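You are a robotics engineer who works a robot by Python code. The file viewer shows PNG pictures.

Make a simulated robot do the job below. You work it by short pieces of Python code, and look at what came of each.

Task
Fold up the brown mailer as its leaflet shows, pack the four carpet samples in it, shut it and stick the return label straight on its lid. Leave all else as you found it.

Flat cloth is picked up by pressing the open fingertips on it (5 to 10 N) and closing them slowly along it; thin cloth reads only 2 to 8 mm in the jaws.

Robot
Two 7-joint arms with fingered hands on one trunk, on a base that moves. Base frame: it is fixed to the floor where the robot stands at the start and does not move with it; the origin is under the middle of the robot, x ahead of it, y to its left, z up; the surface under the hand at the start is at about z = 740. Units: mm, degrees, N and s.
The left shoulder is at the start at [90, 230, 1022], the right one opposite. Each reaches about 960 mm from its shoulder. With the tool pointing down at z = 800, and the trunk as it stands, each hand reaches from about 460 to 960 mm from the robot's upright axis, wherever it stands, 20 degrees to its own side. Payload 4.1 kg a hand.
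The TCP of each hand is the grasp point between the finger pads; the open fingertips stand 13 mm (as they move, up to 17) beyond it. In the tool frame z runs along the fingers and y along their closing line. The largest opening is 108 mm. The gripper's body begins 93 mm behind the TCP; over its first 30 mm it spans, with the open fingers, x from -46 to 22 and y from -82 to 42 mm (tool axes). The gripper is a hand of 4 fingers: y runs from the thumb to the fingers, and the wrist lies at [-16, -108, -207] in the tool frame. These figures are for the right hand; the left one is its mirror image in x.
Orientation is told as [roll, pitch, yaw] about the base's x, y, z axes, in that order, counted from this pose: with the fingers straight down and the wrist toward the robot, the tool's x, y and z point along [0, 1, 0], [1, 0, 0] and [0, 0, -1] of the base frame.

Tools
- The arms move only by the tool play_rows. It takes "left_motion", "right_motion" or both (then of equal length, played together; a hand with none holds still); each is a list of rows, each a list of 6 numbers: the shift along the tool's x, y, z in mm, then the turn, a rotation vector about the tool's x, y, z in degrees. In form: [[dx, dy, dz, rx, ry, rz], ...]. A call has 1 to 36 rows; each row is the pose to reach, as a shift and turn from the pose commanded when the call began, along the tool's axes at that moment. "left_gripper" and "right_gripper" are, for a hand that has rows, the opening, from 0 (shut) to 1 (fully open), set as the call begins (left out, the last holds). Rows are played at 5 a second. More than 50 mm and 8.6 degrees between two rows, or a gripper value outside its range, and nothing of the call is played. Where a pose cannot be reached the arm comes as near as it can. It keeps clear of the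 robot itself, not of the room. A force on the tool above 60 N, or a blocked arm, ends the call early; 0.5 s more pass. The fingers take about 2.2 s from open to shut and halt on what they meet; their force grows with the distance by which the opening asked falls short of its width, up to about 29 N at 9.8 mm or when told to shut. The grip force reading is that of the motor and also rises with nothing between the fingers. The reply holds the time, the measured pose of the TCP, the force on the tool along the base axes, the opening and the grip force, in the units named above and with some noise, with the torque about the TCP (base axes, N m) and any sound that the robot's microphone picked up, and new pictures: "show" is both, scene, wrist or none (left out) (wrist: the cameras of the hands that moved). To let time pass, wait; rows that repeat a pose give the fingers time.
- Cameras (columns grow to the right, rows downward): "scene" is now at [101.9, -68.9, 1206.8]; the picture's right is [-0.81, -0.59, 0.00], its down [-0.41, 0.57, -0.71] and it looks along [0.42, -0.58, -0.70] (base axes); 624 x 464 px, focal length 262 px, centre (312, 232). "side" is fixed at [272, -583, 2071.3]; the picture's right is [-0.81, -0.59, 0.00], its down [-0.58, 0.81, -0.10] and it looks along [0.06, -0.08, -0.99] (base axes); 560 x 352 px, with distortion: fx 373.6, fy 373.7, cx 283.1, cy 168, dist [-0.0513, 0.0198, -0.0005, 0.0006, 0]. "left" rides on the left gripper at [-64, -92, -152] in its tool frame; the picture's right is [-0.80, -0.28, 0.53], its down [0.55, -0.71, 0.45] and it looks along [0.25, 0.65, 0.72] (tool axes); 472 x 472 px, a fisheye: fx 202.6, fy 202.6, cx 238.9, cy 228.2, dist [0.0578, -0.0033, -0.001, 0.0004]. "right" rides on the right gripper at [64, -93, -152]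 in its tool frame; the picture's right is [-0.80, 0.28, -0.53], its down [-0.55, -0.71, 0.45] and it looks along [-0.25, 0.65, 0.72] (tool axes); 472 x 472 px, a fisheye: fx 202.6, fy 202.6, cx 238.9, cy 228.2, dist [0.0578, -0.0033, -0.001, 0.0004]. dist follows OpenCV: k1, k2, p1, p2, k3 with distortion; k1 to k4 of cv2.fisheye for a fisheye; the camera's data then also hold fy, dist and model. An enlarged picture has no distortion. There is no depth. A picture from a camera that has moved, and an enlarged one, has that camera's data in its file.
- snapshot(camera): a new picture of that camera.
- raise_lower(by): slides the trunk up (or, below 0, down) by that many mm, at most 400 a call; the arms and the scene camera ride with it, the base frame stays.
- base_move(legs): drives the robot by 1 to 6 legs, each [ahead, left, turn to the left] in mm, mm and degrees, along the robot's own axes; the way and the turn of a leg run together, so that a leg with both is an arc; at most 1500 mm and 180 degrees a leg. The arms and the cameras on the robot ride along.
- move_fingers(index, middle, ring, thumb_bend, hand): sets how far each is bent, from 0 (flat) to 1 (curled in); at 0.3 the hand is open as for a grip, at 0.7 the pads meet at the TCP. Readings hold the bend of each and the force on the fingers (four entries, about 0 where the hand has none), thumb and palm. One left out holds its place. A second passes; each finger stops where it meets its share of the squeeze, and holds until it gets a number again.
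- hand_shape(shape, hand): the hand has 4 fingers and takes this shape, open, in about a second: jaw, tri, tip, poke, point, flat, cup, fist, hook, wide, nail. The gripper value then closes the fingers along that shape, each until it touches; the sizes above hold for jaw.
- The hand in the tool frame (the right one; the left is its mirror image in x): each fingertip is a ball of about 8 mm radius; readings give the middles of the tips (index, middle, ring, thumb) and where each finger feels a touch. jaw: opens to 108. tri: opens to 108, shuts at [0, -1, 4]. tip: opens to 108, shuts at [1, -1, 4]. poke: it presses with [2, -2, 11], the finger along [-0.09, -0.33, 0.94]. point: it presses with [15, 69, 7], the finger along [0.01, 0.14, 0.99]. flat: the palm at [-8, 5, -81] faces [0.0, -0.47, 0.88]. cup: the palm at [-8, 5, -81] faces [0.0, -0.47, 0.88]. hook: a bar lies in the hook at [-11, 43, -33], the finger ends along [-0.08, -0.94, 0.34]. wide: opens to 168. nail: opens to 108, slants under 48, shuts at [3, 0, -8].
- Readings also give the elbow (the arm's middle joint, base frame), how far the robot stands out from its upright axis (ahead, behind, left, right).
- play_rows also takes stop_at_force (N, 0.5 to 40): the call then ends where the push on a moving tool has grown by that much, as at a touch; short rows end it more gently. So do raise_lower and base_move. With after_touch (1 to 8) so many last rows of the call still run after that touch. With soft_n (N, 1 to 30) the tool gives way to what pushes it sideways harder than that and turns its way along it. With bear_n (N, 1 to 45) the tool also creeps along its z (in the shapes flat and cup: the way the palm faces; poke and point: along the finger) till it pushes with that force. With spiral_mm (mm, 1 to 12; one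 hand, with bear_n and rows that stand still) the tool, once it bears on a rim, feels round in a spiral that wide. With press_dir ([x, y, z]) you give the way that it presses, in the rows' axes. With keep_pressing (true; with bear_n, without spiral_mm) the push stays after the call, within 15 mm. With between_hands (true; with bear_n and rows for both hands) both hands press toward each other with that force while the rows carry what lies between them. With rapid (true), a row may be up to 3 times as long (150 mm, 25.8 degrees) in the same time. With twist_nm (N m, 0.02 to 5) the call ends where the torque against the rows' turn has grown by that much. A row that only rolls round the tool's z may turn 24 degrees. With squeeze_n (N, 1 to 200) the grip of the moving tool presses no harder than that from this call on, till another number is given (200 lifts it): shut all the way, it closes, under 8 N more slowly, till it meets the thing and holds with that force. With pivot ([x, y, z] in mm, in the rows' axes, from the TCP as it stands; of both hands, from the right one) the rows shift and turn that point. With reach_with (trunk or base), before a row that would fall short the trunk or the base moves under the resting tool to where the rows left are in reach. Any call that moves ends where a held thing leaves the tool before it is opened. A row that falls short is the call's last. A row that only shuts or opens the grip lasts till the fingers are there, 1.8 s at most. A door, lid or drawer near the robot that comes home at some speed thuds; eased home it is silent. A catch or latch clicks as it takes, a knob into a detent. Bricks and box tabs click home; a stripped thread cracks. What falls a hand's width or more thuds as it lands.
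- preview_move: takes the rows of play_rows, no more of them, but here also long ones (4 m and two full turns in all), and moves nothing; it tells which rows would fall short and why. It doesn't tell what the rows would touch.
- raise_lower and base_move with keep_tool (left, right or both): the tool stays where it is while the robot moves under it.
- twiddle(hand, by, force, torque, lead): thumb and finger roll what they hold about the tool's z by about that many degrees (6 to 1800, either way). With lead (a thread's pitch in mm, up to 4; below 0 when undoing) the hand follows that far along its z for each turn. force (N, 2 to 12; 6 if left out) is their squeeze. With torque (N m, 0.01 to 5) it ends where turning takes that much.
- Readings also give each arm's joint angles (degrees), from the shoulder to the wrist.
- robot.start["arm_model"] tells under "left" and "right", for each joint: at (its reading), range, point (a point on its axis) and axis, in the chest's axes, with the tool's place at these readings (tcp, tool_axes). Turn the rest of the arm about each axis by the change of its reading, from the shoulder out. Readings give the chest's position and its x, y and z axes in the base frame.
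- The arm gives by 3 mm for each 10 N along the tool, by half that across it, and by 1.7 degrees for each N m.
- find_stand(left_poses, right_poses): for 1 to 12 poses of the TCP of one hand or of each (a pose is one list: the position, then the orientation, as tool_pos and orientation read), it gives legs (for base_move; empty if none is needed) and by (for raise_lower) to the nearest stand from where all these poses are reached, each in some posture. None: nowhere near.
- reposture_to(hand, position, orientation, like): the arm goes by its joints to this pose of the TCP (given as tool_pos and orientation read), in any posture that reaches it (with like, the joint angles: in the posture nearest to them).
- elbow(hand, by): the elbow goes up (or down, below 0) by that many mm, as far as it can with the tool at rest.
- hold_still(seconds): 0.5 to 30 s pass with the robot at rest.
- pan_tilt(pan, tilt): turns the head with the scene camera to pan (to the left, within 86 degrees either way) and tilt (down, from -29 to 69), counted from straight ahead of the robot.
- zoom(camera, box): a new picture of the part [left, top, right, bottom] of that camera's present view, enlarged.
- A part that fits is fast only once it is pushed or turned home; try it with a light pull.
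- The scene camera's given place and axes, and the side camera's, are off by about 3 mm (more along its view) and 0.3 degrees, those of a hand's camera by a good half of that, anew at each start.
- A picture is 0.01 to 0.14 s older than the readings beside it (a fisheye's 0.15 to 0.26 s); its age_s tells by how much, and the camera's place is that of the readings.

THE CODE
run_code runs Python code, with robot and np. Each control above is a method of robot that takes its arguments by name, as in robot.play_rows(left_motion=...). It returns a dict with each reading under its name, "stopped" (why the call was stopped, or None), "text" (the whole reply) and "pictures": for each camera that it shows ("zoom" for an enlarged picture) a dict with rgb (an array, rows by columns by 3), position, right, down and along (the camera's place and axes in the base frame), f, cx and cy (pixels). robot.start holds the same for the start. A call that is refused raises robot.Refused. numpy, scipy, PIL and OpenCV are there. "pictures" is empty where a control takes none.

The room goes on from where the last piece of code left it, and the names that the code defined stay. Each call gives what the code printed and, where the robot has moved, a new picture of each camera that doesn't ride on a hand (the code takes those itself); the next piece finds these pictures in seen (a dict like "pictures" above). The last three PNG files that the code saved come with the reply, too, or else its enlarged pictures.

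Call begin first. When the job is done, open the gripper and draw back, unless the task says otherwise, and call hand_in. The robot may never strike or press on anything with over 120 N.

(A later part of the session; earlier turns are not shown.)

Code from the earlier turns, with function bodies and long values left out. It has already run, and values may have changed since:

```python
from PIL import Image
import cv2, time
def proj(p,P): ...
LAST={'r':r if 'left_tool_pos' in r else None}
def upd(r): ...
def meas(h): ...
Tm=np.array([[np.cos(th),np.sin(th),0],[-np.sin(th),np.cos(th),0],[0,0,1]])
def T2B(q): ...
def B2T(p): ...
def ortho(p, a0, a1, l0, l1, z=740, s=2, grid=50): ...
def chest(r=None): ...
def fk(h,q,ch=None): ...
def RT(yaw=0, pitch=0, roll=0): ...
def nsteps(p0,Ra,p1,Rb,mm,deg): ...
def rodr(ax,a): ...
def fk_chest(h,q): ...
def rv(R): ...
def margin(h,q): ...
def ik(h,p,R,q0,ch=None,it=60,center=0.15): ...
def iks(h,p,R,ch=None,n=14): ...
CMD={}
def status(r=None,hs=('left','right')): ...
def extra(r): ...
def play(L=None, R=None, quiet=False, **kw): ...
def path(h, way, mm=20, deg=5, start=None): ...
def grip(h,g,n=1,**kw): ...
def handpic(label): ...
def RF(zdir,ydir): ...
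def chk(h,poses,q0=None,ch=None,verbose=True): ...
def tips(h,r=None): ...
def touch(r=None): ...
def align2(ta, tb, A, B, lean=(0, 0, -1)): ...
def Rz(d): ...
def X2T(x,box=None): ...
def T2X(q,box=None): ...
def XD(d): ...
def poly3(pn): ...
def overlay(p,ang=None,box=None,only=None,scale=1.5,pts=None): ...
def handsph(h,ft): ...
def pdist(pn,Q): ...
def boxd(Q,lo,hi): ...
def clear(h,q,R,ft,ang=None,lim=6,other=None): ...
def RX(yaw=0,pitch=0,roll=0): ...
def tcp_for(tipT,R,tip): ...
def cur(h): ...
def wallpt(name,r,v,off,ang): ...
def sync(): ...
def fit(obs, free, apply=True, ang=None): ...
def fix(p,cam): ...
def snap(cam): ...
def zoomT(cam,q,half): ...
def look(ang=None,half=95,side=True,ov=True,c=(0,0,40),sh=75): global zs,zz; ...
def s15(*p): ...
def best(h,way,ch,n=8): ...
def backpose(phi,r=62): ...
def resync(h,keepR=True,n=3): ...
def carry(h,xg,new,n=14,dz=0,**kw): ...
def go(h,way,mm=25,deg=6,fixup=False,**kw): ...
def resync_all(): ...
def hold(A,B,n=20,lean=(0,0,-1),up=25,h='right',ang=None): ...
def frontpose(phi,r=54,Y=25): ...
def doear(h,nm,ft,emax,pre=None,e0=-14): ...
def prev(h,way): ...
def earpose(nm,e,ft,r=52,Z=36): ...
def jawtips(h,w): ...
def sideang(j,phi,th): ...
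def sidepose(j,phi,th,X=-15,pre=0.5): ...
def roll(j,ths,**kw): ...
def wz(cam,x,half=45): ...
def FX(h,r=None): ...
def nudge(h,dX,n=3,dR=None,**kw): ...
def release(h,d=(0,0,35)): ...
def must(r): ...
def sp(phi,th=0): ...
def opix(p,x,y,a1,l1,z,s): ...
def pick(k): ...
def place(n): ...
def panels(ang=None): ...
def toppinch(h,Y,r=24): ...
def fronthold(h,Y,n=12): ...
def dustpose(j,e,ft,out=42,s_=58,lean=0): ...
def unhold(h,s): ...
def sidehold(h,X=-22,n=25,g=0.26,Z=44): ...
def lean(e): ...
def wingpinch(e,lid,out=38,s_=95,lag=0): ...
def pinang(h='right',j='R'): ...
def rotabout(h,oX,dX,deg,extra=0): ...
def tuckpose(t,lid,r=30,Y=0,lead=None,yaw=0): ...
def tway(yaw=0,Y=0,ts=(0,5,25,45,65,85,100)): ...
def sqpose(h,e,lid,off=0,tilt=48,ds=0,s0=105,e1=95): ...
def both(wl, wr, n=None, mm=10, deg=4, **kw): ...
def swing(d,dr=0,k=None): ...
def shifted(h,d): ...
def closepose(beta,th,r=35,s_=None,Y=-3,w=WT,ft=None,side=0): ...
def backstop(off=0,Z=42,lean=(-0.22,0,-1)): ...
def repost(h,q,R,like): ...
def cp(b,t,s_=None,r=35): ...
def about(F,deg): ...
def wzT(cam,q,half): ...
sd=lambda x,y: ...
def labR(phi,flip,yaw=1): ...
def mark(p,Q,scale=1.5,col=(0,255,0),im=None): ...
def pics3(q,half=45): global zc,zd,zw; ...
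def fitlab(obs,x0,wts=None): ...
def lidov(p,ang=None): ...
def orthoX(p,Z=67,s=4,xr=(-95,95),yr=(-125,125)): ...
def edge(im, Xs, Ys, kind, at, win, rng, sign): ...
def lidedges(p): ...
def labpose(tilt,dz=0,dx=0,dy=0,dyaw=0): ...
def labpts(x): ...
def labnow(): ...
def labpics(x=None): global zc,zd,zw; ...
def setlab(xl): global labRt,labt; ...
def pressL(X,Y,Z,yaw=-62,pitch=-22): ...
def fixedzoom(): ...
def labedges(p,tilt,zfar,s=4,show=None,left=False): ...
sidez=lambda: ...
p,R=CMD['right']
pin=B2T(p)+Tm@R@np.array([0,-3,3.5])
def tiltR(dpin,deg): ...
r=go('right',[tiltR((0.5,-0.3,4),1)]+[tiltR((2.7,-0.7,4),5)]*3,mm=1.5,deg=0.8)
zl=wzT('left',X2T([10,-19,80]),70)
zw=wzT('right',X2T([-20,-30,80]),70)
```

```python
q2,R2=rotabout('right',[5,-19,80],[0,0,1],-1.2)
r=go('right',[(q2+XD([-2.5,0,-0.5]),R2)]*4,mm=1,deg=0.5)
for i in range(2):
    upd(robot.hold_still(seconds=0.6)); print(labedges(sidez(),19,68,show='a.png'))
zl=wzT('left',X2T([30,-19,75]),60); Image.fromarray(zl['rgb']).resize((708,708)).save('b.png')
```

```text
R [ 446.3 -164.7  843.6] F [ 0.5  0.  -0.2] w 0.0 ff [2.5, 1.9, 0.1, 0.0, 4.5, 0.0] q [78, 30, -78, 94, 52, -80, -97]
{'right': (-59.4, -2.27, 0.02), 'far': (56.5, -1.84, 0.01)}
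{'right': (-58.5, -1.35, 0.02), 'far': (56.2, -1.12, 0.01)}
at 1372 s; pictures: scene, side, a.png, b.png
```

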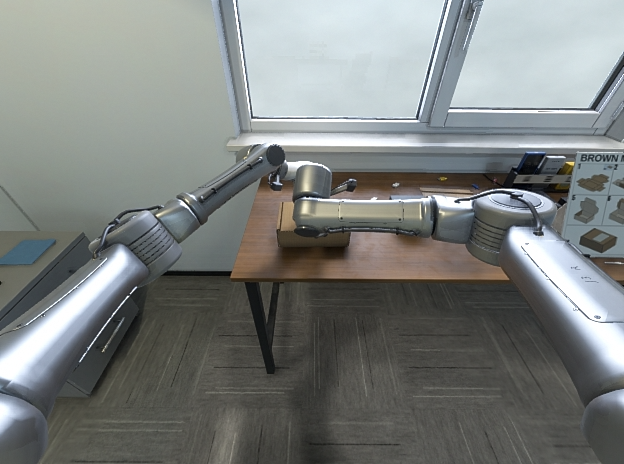

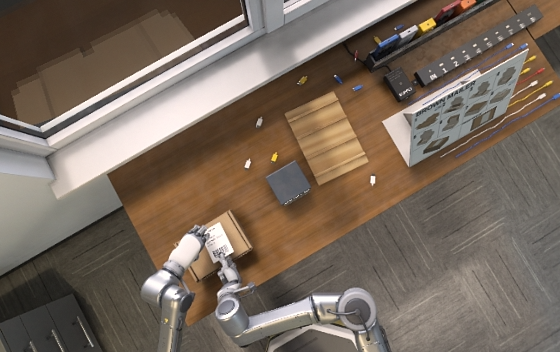

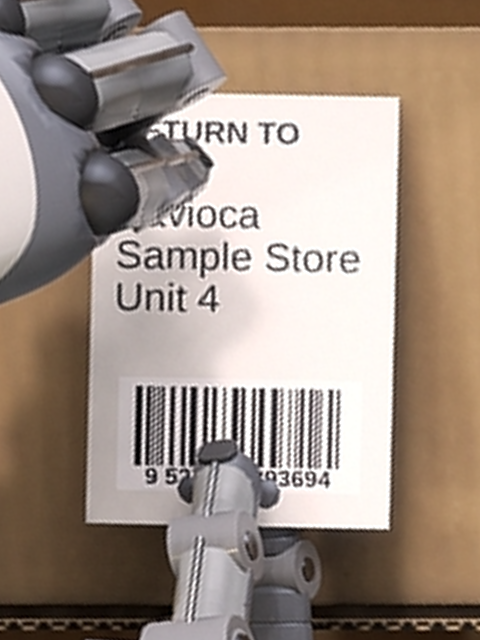

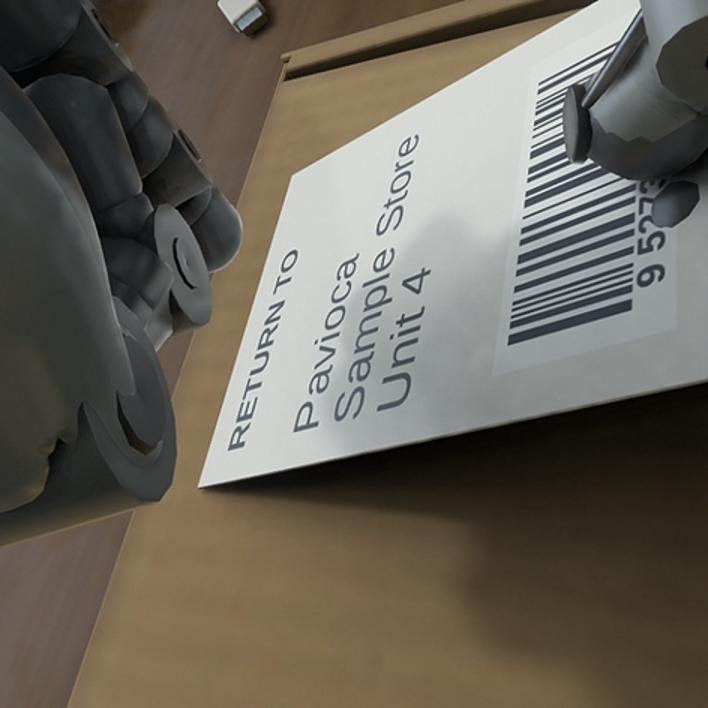

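```python
q2,R2=rotabout('right',[-40,-19,80],[0,0,1],0.9)
r=go('right',[(q2+XD([0.5,0,-0.5]),R2)]*3,mm=1,deg=0.5,quiet=True)
must(go('left',[pressL(48,-19,90),pressL(48,-19,76)],mm=5,quiet=True))
print(T2X(tips('left'))[0],labedges(sidez(),19,68))
r=play(L=[CMD['left']]*12,bear_n=2,keep_pressing=True); print(T2X(tips('left'))[0],FX('left'))
print(labedges(sidez(),19,68,show='a.png'))
zl=wzT('left',X2T([20,-19,75]),70); Image.fromarray(zl['rgb']).resize((708,708)).save('b.png')
zw=wzT('right',X2T([0,-30,80]),60); Image.fromarray(zw['rgb']).resize((708,708)).save('c.png'); status()
```

```text
[ 41.9 -14.1  81.1] {'right': (-58.2, -1.14, 0.03), 'far': (56.0, -1.22, 0.0)}
L [ 536.6 -152.8  824.5] F [ 0.8 -0.6  0.5] w 0.0 ff [1.2, 0.1, 0.0, 0.1, 0.0, 0.0] q [69, 21, -44, 52, 89, -45, -36]
[ 44.8 -14.6  80.3] [0.4 0.  1.6]
{'right': (-58.0, -1.15, 0.03), 'far': (55.9, -1.19, 0.01)}
L [ 536.6 -152.8  824.5] F [ 0.8 -0.6  0.5] w 0.0 ff [1.2, 0.1, 0.0, 0.1, 0.0, 0.0] q [69, 21, -44, 52, 89, -45, -36]
R [ 446.3 -164.4  843.6] F [-0.7 -0.3  1.6] w 0.0 ff [3.2, 2.1, 0.0, 0.0, 5.0, 0.0] q [78, 31, -78, 94, 52, -79, -97]
at 1379 s; pictures: scene, side, a.png, b.png, c.png
```

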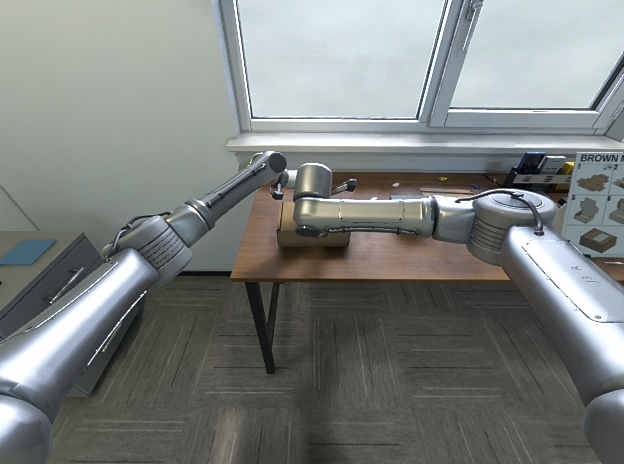

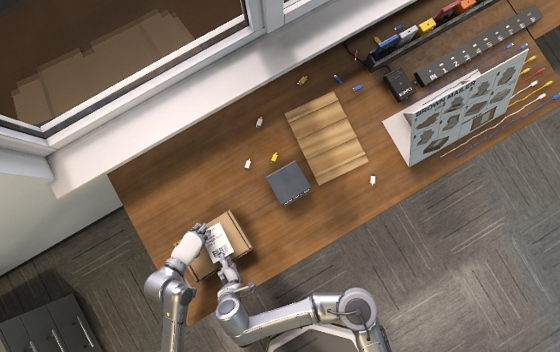

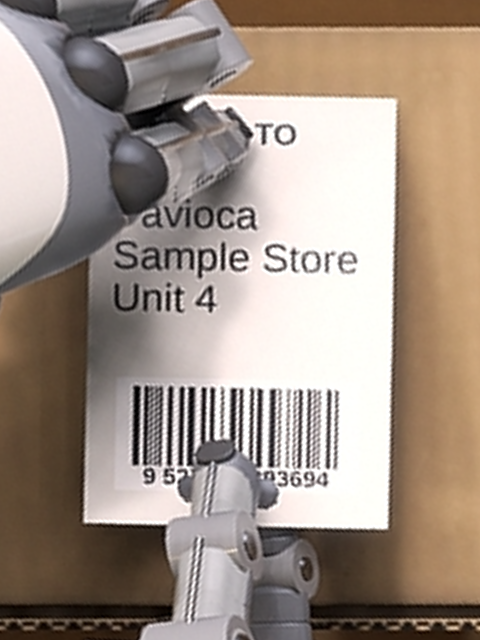

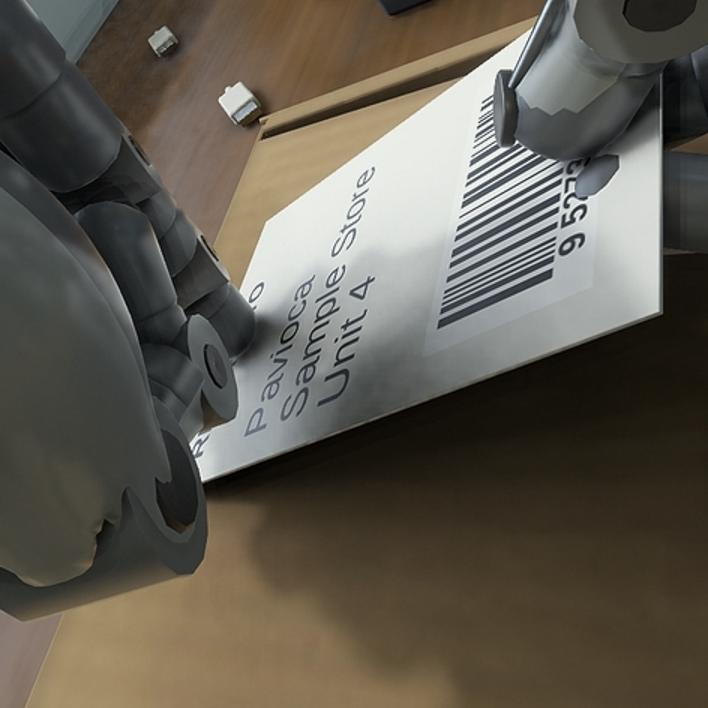

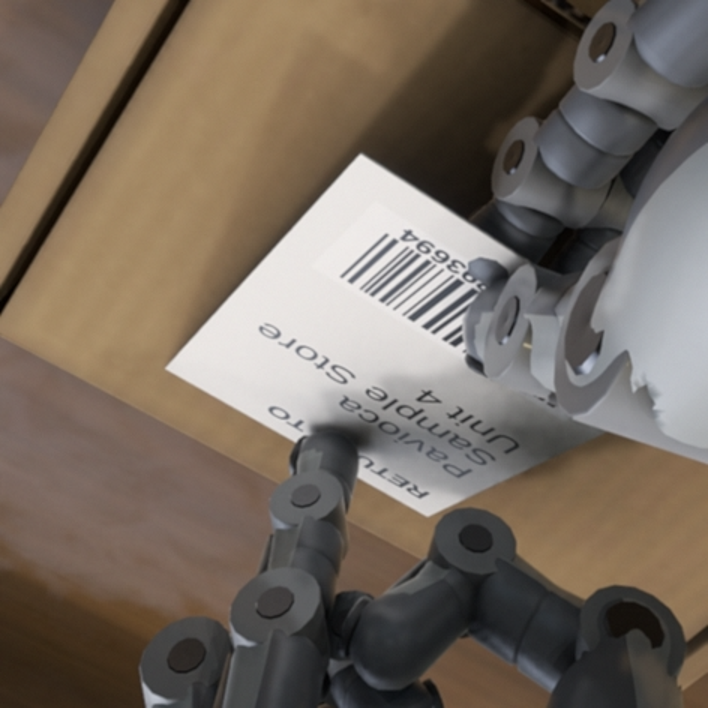

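```python
r=go('right',[shifted('right',(0,-2,0))]*4,mm=1,quiet=True); print(labedges(sidez(),19,68))
upd(robot.hold_still(seconds=1)); print(labedges(sidez(),19,68,show='a.png')); status()
print({k:v for k,v in LAST['r'].items() if 'bend' in k})
```

```text
{'right': (-58.5, -0.45, 0.03), 'far': (55.8, -0.59, 0.01)}
{'right': (-58.6, -0.48, 0.03), 'far': (55.9, -0.6, 0.01)}
L [ 536.5 -152.4  824.9] F [-0.4  1.3  3.2] w 0.0 ff [2.4, 0.1, 0.0, 0.2, 0.0, 0.0] q [69, 21, -44, 52, 89, -45, -36]
R [ 446.3 -164.2  842. ] F [-0.6  0.3  0. ] w 0.0 ff [2.6, 2.4, 0.0, 0.0, 4.7, 0.0] q [78, 31, -78, 95, 52, -79, -97]
{'left_bend': [0.71, 0.93, 0.95, 1.0], 'right_bend': [0.71, 0.71, 1.0, 0.69]}
at 1382 s; pictures: scene, side, a.png
```

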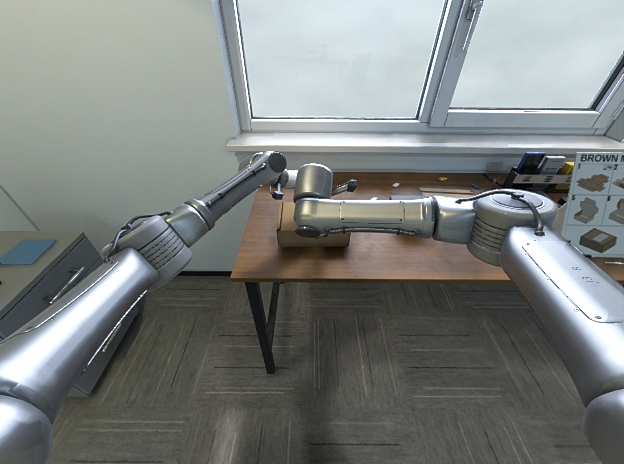

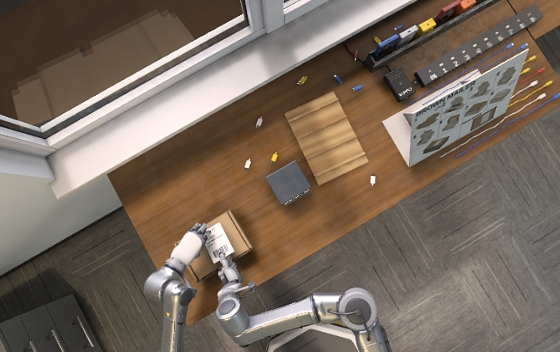

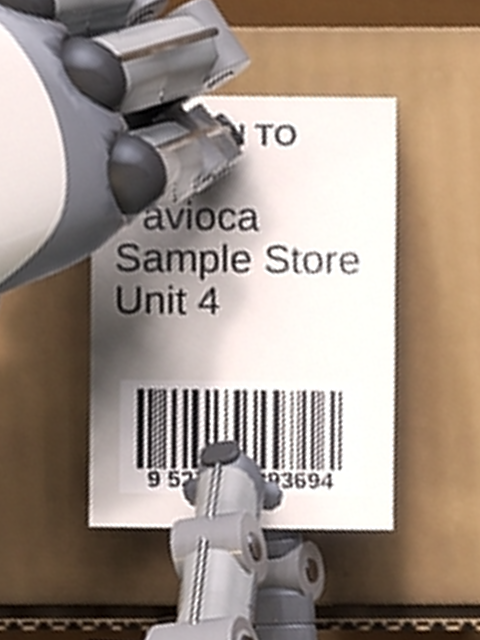

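```python
r=go('right',[shifted('right',(0,-1.0,0))]*4,mm=1,quiet=True); print(labedges(sidez(),19,68))
r=upd(robot.move_fingers(thumb_bend=0.62,hand='right')); print(r['stopped'],r['right_fingertips'],r['right_bend']); status()
print(labedges(sidez(),19,68,show='a.png'))
zl=wzT('left',X2T([0,-19,85]),80); Image.fromarray(zl['rgb']).resize((708,708)).save('b.png')
```

```text
{'right': (-59.4, -0.07, 0.03), 'far': (56.0, -0.19, 0.0)}
None [[9.3, 3.2, 3.7], [-9.0, 2.7, 4.1], [-27.8, -4.4, -70.3], [-1.6, -21.0, 4.2]] [0.71, 0.71, 1.0, 0.62]
L [ 536.6 -153.9  823.8] F [ 0.  -0.5  2.5] w 0.0 ff [2.0, 0.0, 0.0, 0.0, 0.0, 0.1] q [69, 21, -44, 52, 89, -45, -36]
R [ 446.1 -165.   842. ] F [ 0.5  0.3 -0.3] w 11.8 ff [0.1, 0.2, 0.0, 0.0, 0.0, 0.0] q [78, 31, -78, 94, 52, -79, -97]
{'right': (-59.1, -0.28, 0.03), 'far': (55.7, -0.38, 0.01)}
at 1385 s; pictures: scene, side, a.png, b.png
```

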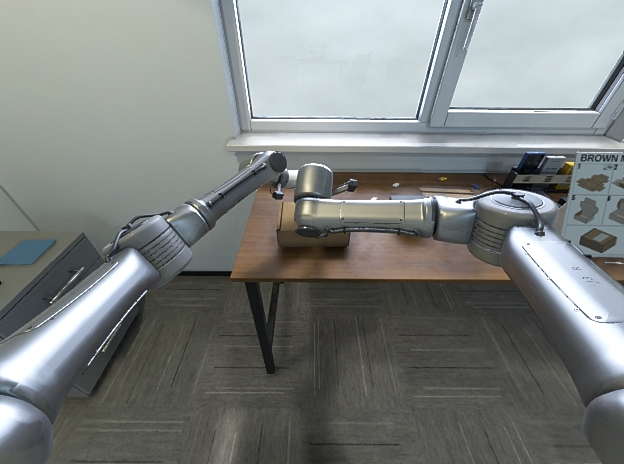

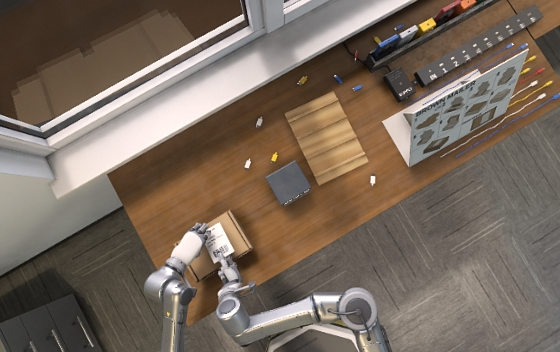

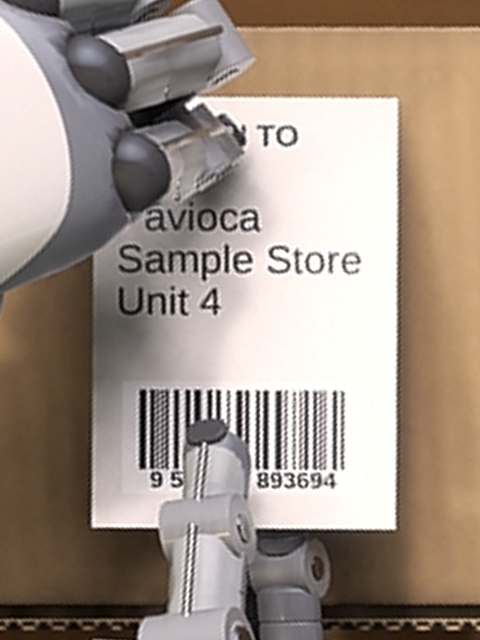

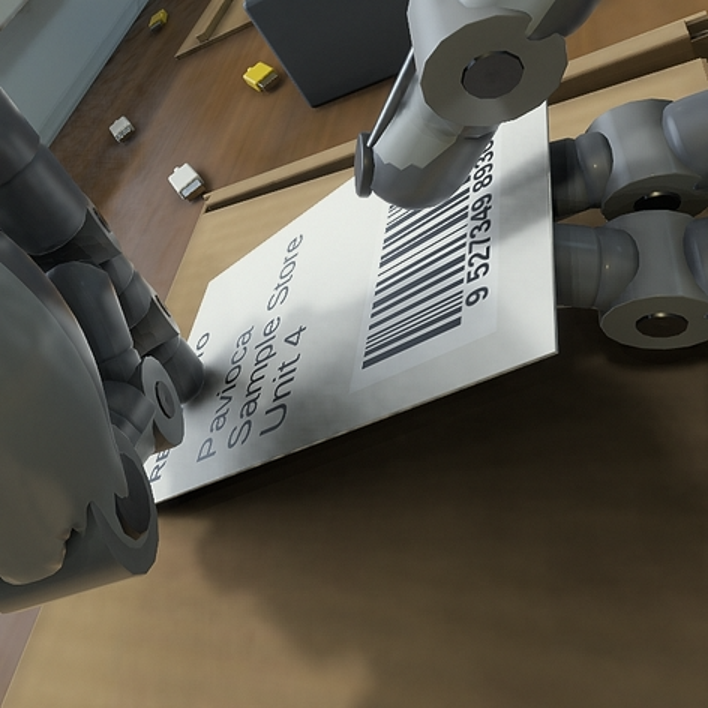

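```python
p,R=CMD['right']; tf=np.array([0,3,4.]); pin=B2T(p)+Tm@R@tf; print(T2X(pin))
def tiltR(dpin,deg):
    R2=Tm.T@rodr(XD([0,1,0]),np.radians(deg))@Tm@R; return tcp_for(pin+XD(dpin),R2,tf),R2
way=[tiltR((-1,0,-1),8),tiltR((-4,0,-6),16),tiltR((-7,0,-10),20)]
assert prev('right',way+[tiltR((-35,0,-10),20)])
r=go('right',way,mm=1.5,deg=1.5,stop_at_force=3); print(T2X(tips('right'))[:2]); status(hs=('left',))
print(labedges(sidez(),12,68,show='a.png'))
zl=wzT('left',X2T([0,-19,85]),80); Image.fromarray(zl['rgb']).resize((708,708)).save('b.png')
```

```text
[-46.2 -20.7  96.2]
every row is in reach
R [ 440.7 -166.   834.2] F [-0.8 -0.  -0.4] w 11.3 ff [0.2, 0.0, 0.0, 0.0, 0.0, 0.0] q [81, 27, -73, 81, 75, -86, -112]
[[-50.5 -28.6  87.9]
 [-50.9 -10.5  88.8]]
L [ 536.9 -152.9  822.4] F [0.2 0.9 2.1] w 0.0 ff [1.8, 0.0, 0.0, 0.0, 0.0, 0.0] q [69, 21, -44, 52, 89, -45, -36]
{'right': (-56.3, -1.15, 0.03), 'far': (55.6, -7.93, 3.32)}
at 1389 s; pictures: scene, side, a.png, b.png
```

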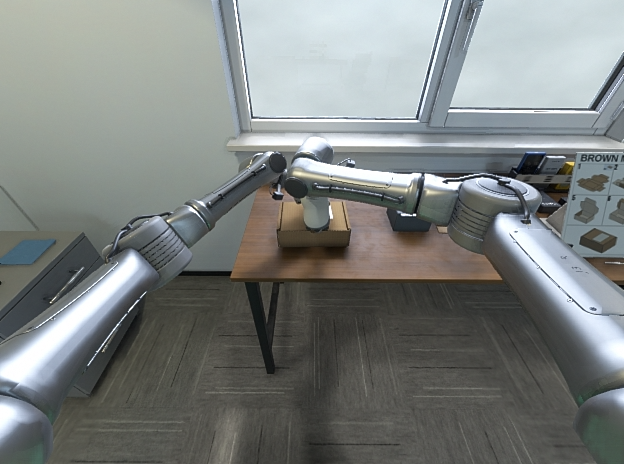

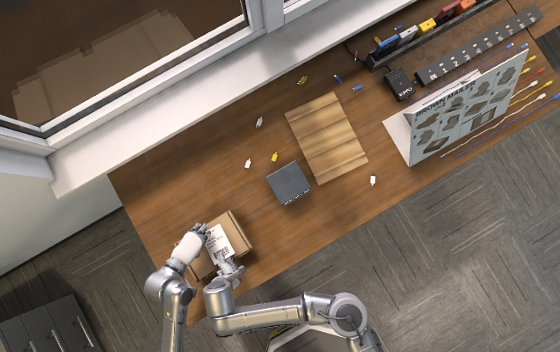

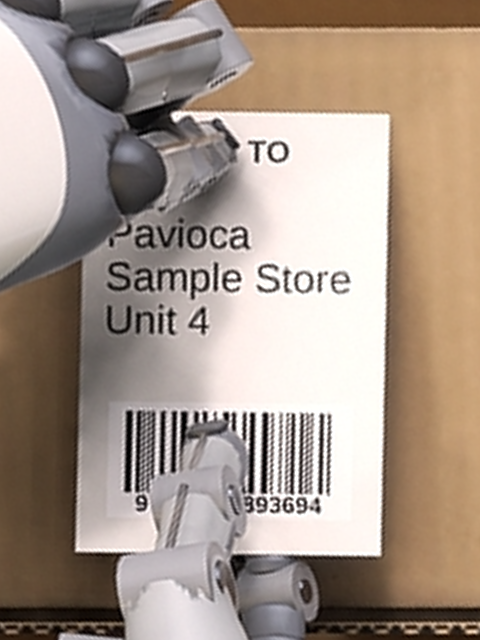

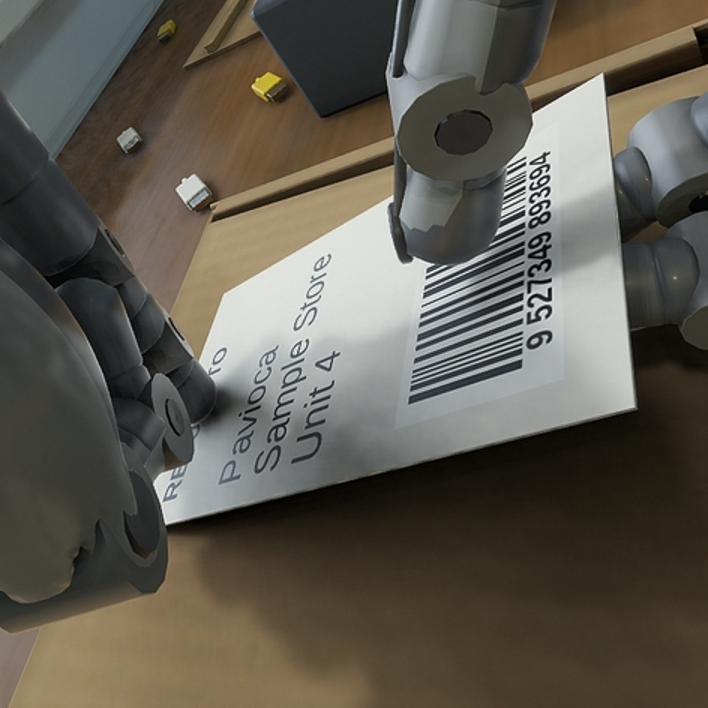

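```python
def labedges(p,tilt,zfar,s=4,show=None,left=False,xf=55):
    Xs=np.arange(80,-80,-1/s); Ys=np.arange(40,-80,-1/s); A,L=np.meshgrid(Xs,Ys,indexing='ij')
    Z=zfar+(xf-A)*np.tan(np.radians(tilt))
    uv=proj(p,X2T(np.stack([A.ravel(),L.ravel(),Z.ravel()],1))@Tm).reshape(*A.shape,2).astype(np.float32)
    im=cv2.remap(np.ascontiguousarray(p['rgb']).astype(np.uint8),uv[...,0],uv[...,1],cv2.INTER_CUBIC)
    b=np.repeat(im[...,2:3],3,2)
    e=dict(right=edge(b,Xs,Ys,'Y',-58,9,(-44,44),1),far=edge(b,Xs,Ys,'X',56,9,(-50,-27),-1))
    if left: e['left']=edge(b,Xs,Ys,'Y',20,8,(-44,44),-1); e['near']=edge(b,Xs,Ys,'X',-58,9,(-50,12),1); e['far']=edge(b,Xs,Ys,'X',56,9,(-50,12),-1)
    if show: Image.fromarray(im).save(show)
    return {k:tuple(float(x) for x in v) for k,v in e.items()}
print(labedges(sidez(),14.5,68))
for d in ((3,-1.5,0),(3,-1.5,0)):
    r=go('right',[shifted('right',d)]*2,mm=0.6,quiet=True); print(labedges(sidez(),14.5,68,show='a.png'),T2X(tips('right'))[0],r['right_finger forces'])
status()
```

```text
{'right': (-56.6, -0.71, 0.03), 'far': (51.9, -0.76, 0.0)}
{'right': (-53.5, 5.31, 5.18), 'far': (48.9, 0.45, 3.54)} [-48.  -29.3  85.6] [0.0, 0.1, 0.0, 0.0, 0.1, 0.0]
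{'right': (-54.1, 3.08, 0.02), 'far': (56.8, 17.54, 4.29)} [-44.9 -32.3  86.1] [0.0, 0.1, 0.0, 0.0, 0.0, 0.0]
L [ 536.4 -154.   820.5] F [0.  0.4 0.8] w 0.0 ff [0.6, 0.1, 0.0, 0.0, 0.0, 0.1] q [69, 21, -44, 52, 89, -45, -36]
R [ 446.4 -169.4  832.4] F [-0.   0.8  0. ] w 10.8 ff [0.0, 0.1, 0.0, 0.0, 0.0, 0.0] q [81, 27, -73, 80, 75, -85, -113]
at 1392 s; pictures: scene, side, a.png
```

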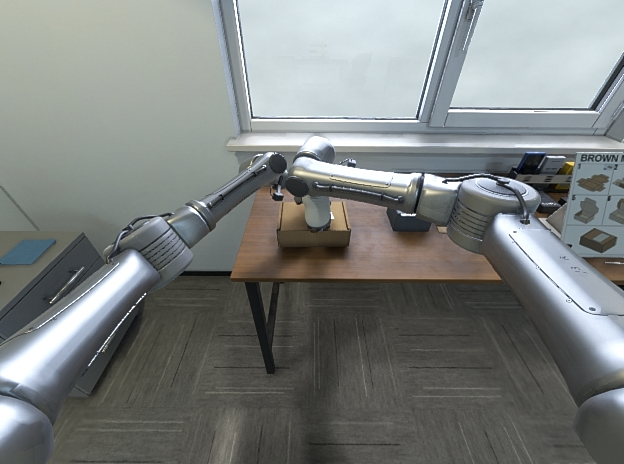

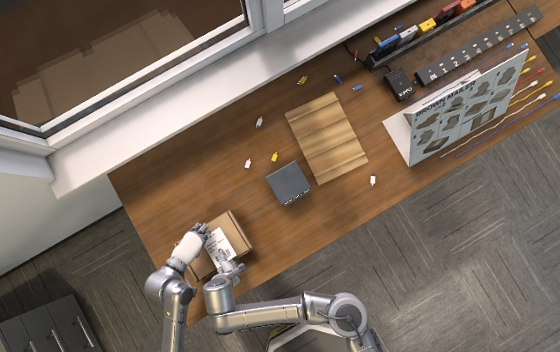

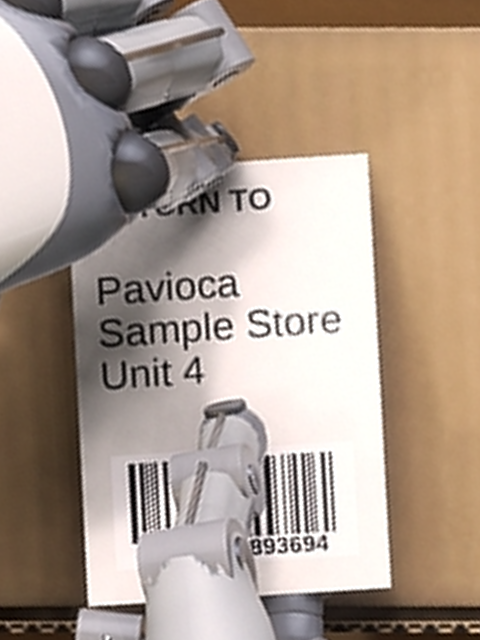

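```python
zl=wzT('left',X2T([0,-19,80]),80); Image.fromarray(zl['rgb']).resize((708,708)).save('a.png')
print(T2X(tips('left'))[0],touch())
CMD['left']=meas('left'); r=go('left',[shifted('left',(3,0,25))],mm=8); resync('left',n=2)
zl=wzT('left',X2T([-10,-19,80]),80); Image.fromarray(zl['rgb']).resize((708,708)).save('b.png')
labedges(sidez(),13,68,show='c.png',xf=41); print(T2X(tips('right')))
```

```text
[ 41.  -13.7  75.9] {'left': [[-4.5, -4.0, 8.8], None, None, None]}
L [ 541.4 -153.1  843.3] F [0.3 0.1 0.6] w 0.0 ff [0.0, 0.1, 0.1, 0.0, 0.0, 0.0] q [70, 21, -44, 52, 89, -46, -35]
[[-44.9 -32.5  86.1]
 [-45.3 -14.5  87. ]
 [-94.1   6.4 141.6]
 [-28.9 -22.5 104.2]]
at 1395 s; pictures: scene, side, a.png, b.png, c.png
```

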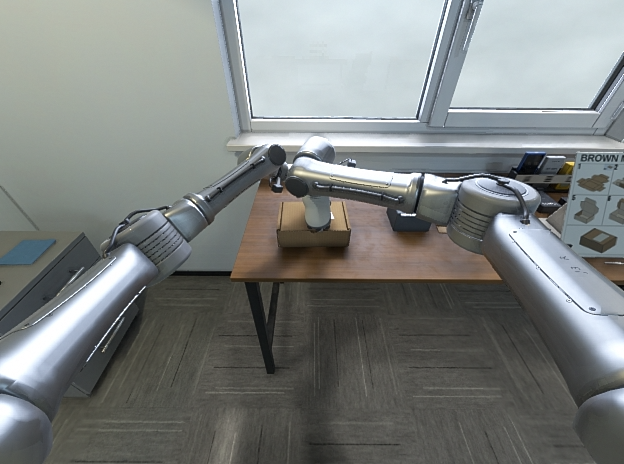

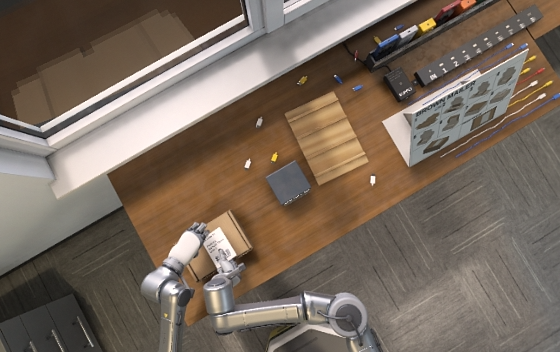

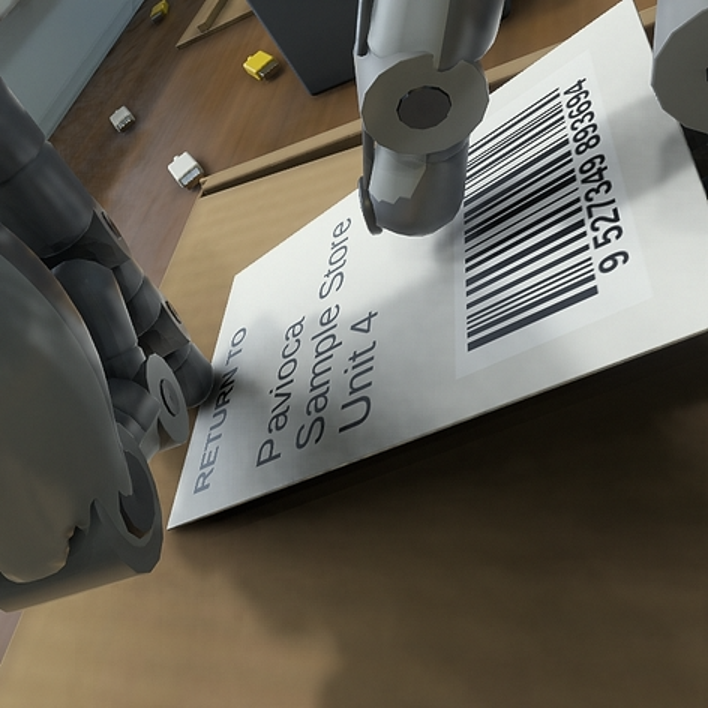

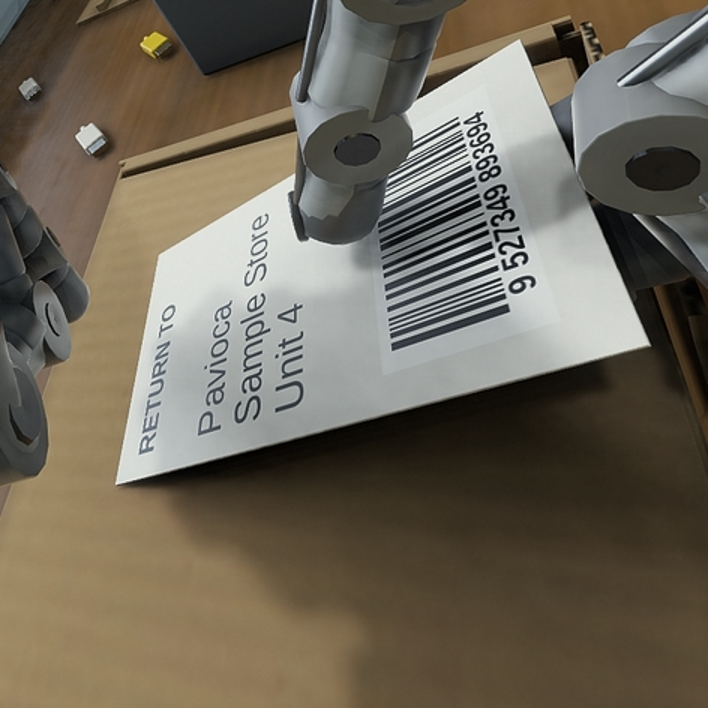

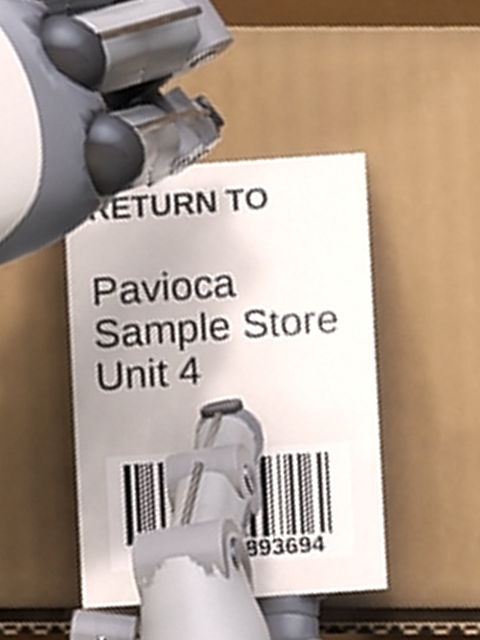

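```python
def labedges(p,tilt,zfar,s=4,show=None,left=False,xf=55,yr=-57):
    Xs=np.arange(80,-80,-1/s); Ys=np.arange(40,-80,-1/s); A,L=np.meshgrid(Xs,Ys,indexing='ij')
    Z=zfar+(xf-A)*np.tan(np.radians(tilt))
    uv=proj(p,X2T(np.stack([A.ravel(),L.ravel(),Z.ravel()],1))@Tm).reshape(*A.shape,2).astype(np.float32)
    im=cv2.remap(np.ascontiguousarray(p['rgb']).astype(np.uint8),uv[...,0],uv[...,1],cv2.INTER_CUBIC)
    b=np.repeat(im[...,2:3],3,2)
    e=dict(right=edge(b,Xs,Ys,'Y',yr,12,(-40,32),1),far=edge(b,Xs,Ys,'X',xf,13,(-46,-25),-1))
    if left: e['left']=edge(b,Xs,Ys,'Y',yr+77,10,(-44,44),-1); e['near']=edge(b,Xs,Ys,'X',xf-114,9,(-48,12),1); e['far']=edge(b,Xs,Ys,'X',xf,9,(-48,12),-1)
    if show: Image.fromarray(im).save(show)
    return {k:tuple(float(x) for x in v) for k,v in e.items()}
print(labedges(sidez(),15,68,xf=45))
r=go('right',[shifted('right',(8,2,0))]*2,mm=1.5,quiet=True); print(labedges(sidez(),15,68,show='a.png',xf=48),T2X(tips('right'))[0],r['right_finger forces'])
zl=wzT('left',X2T([-10,-19,80]),80); Image.fromarray(zl['rgb']).resize((708,708)).save('b.png')
```

```text
{'right': (-53.9, 3.32, 0.01), 'far': (40.9, 3.84, 0.01)}
{'right': (-53.8, 3.15, 0.01), 'far': (41.8, 3.96, 0.01)} [-37.4 -30.6  86.3] [0.1, 0.1, 0.0, 0.0, 0.1, 0.1]
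at 1396 s; pictures: scene, side, a.png, b.png
```

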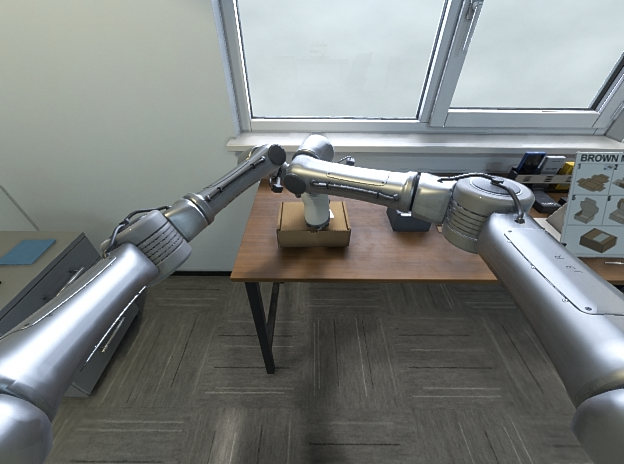

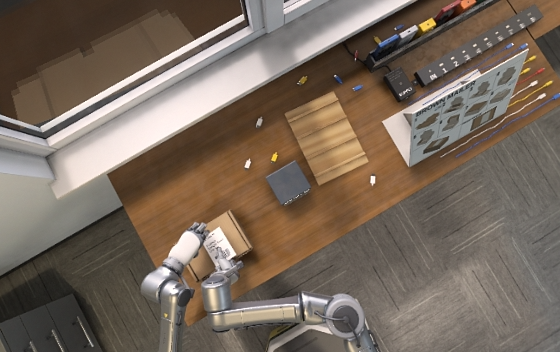

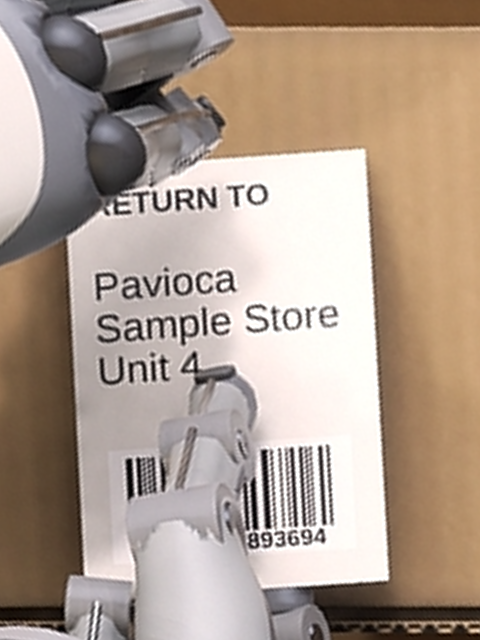

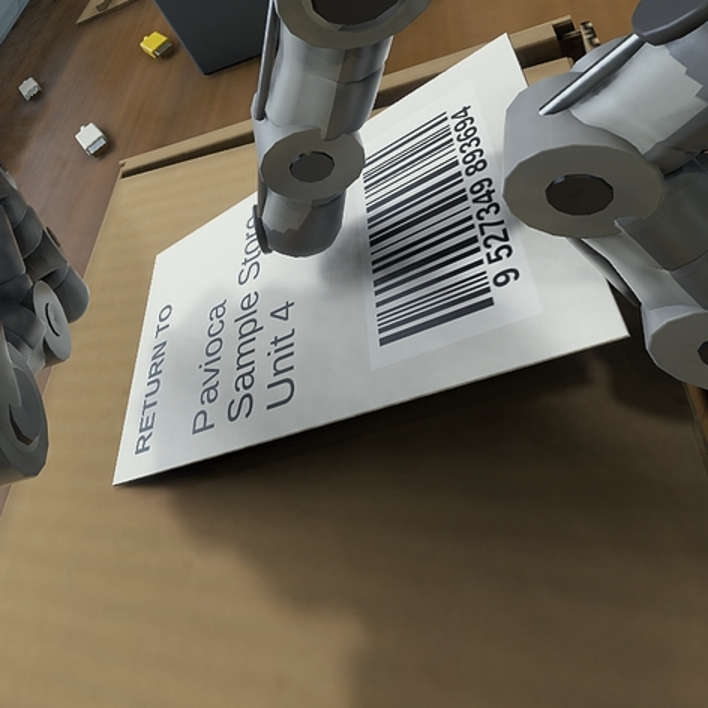

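```python
for i in range(2):
    r=go('right',[shifted('right',(-8,0.5,0))],mm=3,quiet=True); print(labedges(sidez(),15,68,show='a.png',xf=40),T2X(tips('right'))[0],r['right_finger forces'])
zl=wzT('left',X2T([-10,-19,80]),80); Image.fromarray(zl['rgb']).resize((708,708)).save('b.png')
```

```text
{'right': (-53.5, 3.26, 0.01), 'far': (41.7, 3.88, 0.01)} [-46.1 -29.7  86.7] [0.0, 0.0, 0.1, 0.1, 0.1, 0.0]
{'right': (-53.7, 3.5, 0.01), 'far': (41.7, 3.69, 0.01)} [-53.2 -28.4  86.8] [0.0, 0.0, 0.0, 0.0, 0.1, 0.1]
at 1398 s; pictures: scene, side, a.png, b.png
```

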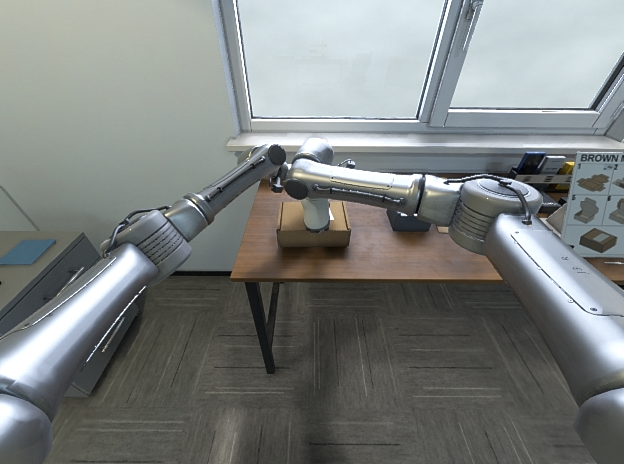

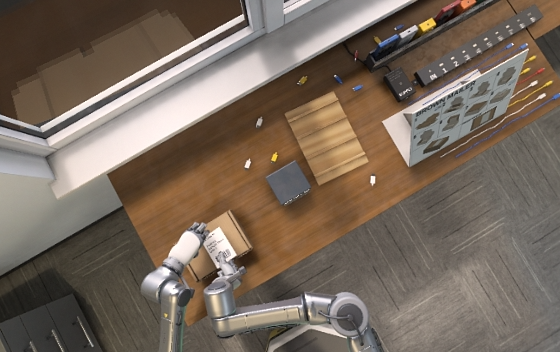

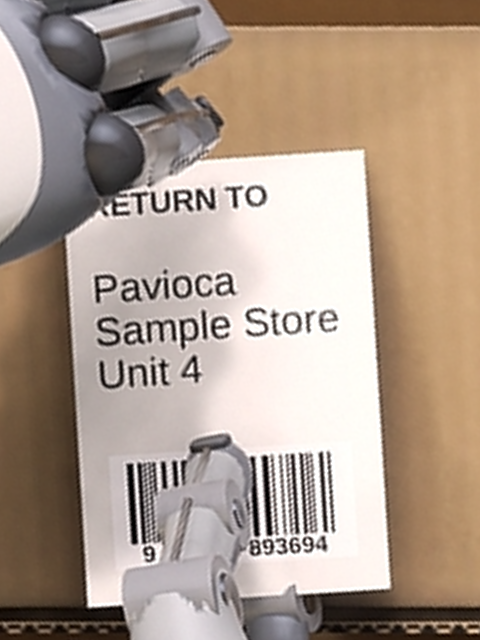

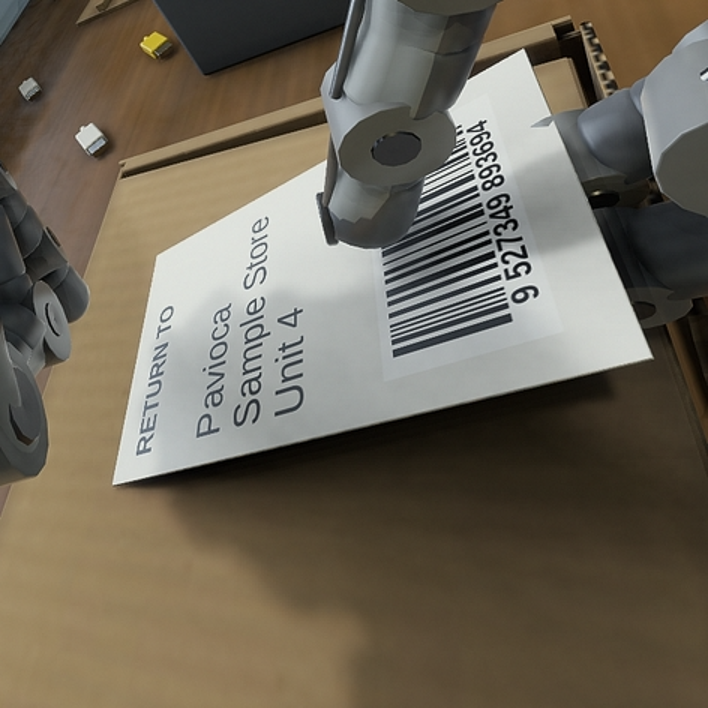

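```python
p,R=CMD['right']; pin=B2T(p)+Tm@R@tf; print(T2X(pin))
way=[tiltR((0.5,0.3,4),-4),tiltR((1,0.7,8),-12),tiltR((1.5,1,10),-19)]
assert prev('right',way)
r=go('right',way,mm=1.5,deg=1.5,stop_at_force=3); print(T2X(tips('right'))[:2])
print(labedges(sidez(),21,68,xf=41))
zl=wzT('left',X2T([-10,-19,85]),80); Image.fromarray(zl['rgb']).resize((708,708)).save('b.png')
labedges(sidez(),21,68,xf=41,show='a.png')
```

```text
[-55.2 -20.7  86.2]
every row is in reach
R [ 436.8 -164.6  841.8] F [-0.3 -0.1  0. ] w 10.7 ff [0.0, 0.1, 0.0, 0.0, 0.0, 0.0] q [77, 31, -78, 96, 53, -80, -97]
[[-52.8 -27.   96.1]
 [-53.4  -8.9  96.9]]
{'right': (-53.0, 2.38, 0.01), 'far': (42.2, 2.6, 0.02)}
at 1402 s; pictures: scene, side, b.png, a.png
```

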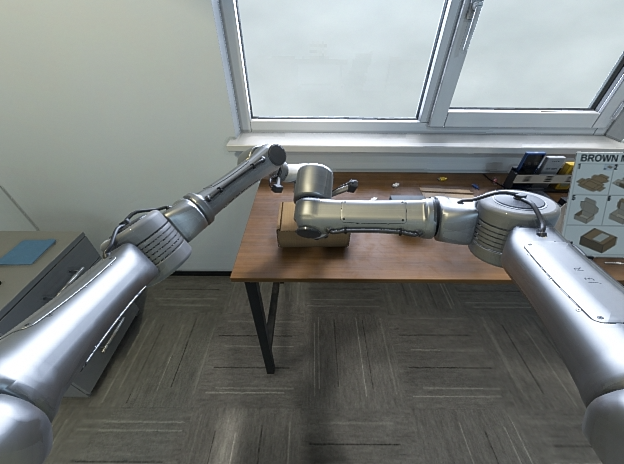

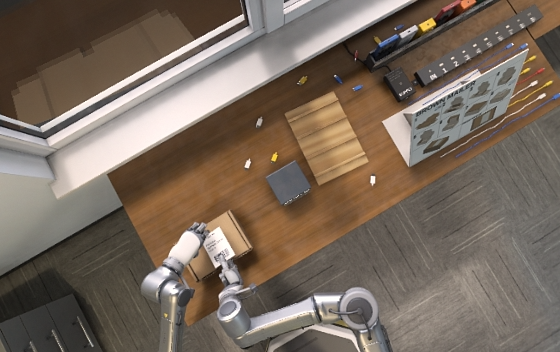

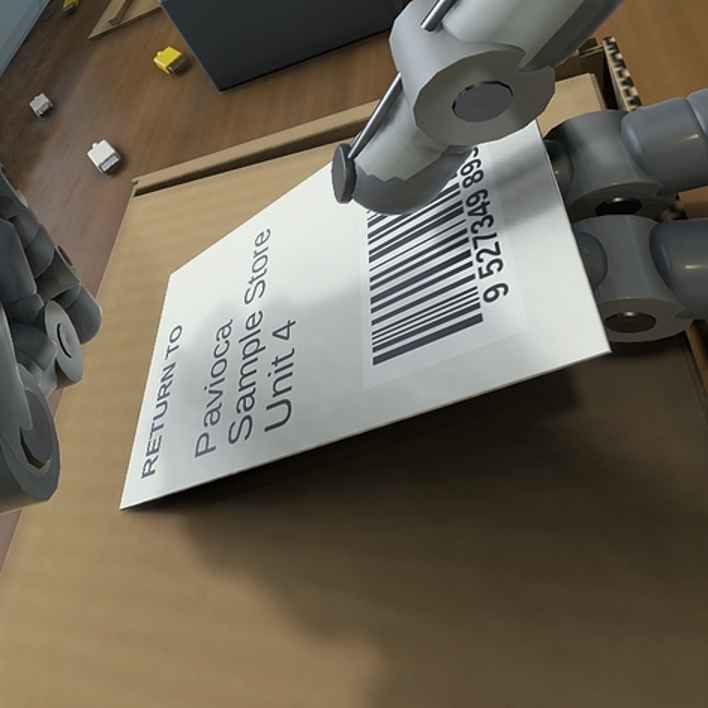

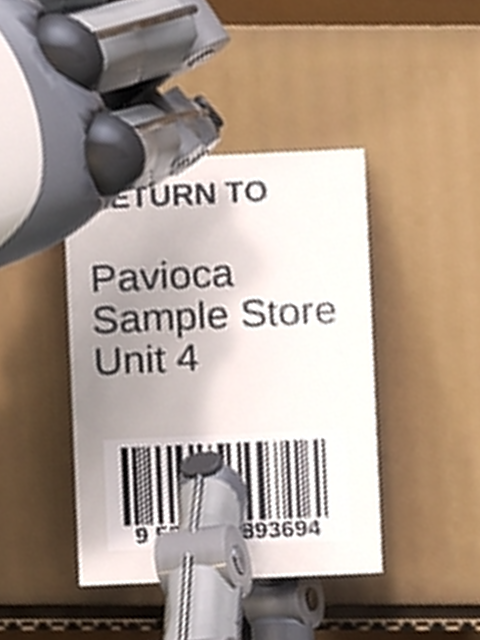

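```python
r=grip('right',0.0,7,squeeze_n=5); print(r['right_fingertips'],touch(),labedges(sidez(),21,68,xf=41))
r=go('right',[shifted('right',(0,0,7))]*2,mm=2,quiet=True)
e=labedges(sidez(),21,73,xf=41); print(e)
q2,R2=rotabout('right',[-8,-15,80],[0,0,1],-(e['right'][1]+e['far'][1])/2)
r=go('right',[(q2+XD([57-e['far'][0]-1,-57-e['right'][0],0]),R2)]*2,mm=2.5,deg=0.7)
for i in range(3):
    upd(robot.hold_still(seconds=0.5)); print(labedges(sidez(),21,73,show='a.png'))
zl=wzT('left',X2T([0,-19,85]),80); Image.fromarray(zl['rgb']).resize((708,708)).save('b.png'); print(T2X(tips('right')))
```

```text
R [ 436.8 -164.7  841.6] F [-0.7 -0.1  0.2] w 0.0 ff [2.6, 2.3, 0.0, 0.1, 4.9, 0.0] q [77, 31, -78, 96, 52, -80, -97]
[[8.8, 2.3, 3.7], [-8.8, 3.0, 3.9], [-26.9, -6.9, -67.7], [0.7, -10.0, 2.8]] {'right': [[9.2, -2.8, 4.1], [-8.7, -3.7, 4.3], None, [0.1, -4.0, 3.9]]} {'right': (-54.0, 1.6, 0.01), 'far': (41.6, 1.54, 0.02)}
{'right': (-54.1, 1.73, 0.01), 'far': (41.7, 1.38, 0.02)}
R [ 451.1 -166.7  849.6] F [0.2 0.5 0. ] w 0.0 ff [2.8, 2.3, 0.0, 0.0, 5.2, 0.1] q [78, 30, -77, 93, 54, -80, -98]
{'right': (-57.2, 0.12, 0.02), 'far': (54.6, -0.13, 0.01)}
{'right': (-57.3, 0.12, 0.03), 'far': (54.6, -0.15, 0.01)}
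{'right': (-56.9, 1.23, 0.01), 'far': (54.7, 0.13, 0.01)}
[[ -38.5  -30.   103.9]
 [ -37.8  -11.5  105.1]
 [-101.7    9.5  140.7]
 [ -34.1  -21.5  115.4]]
at 1408 s; pictures: scene, side, a.png, b.png
```

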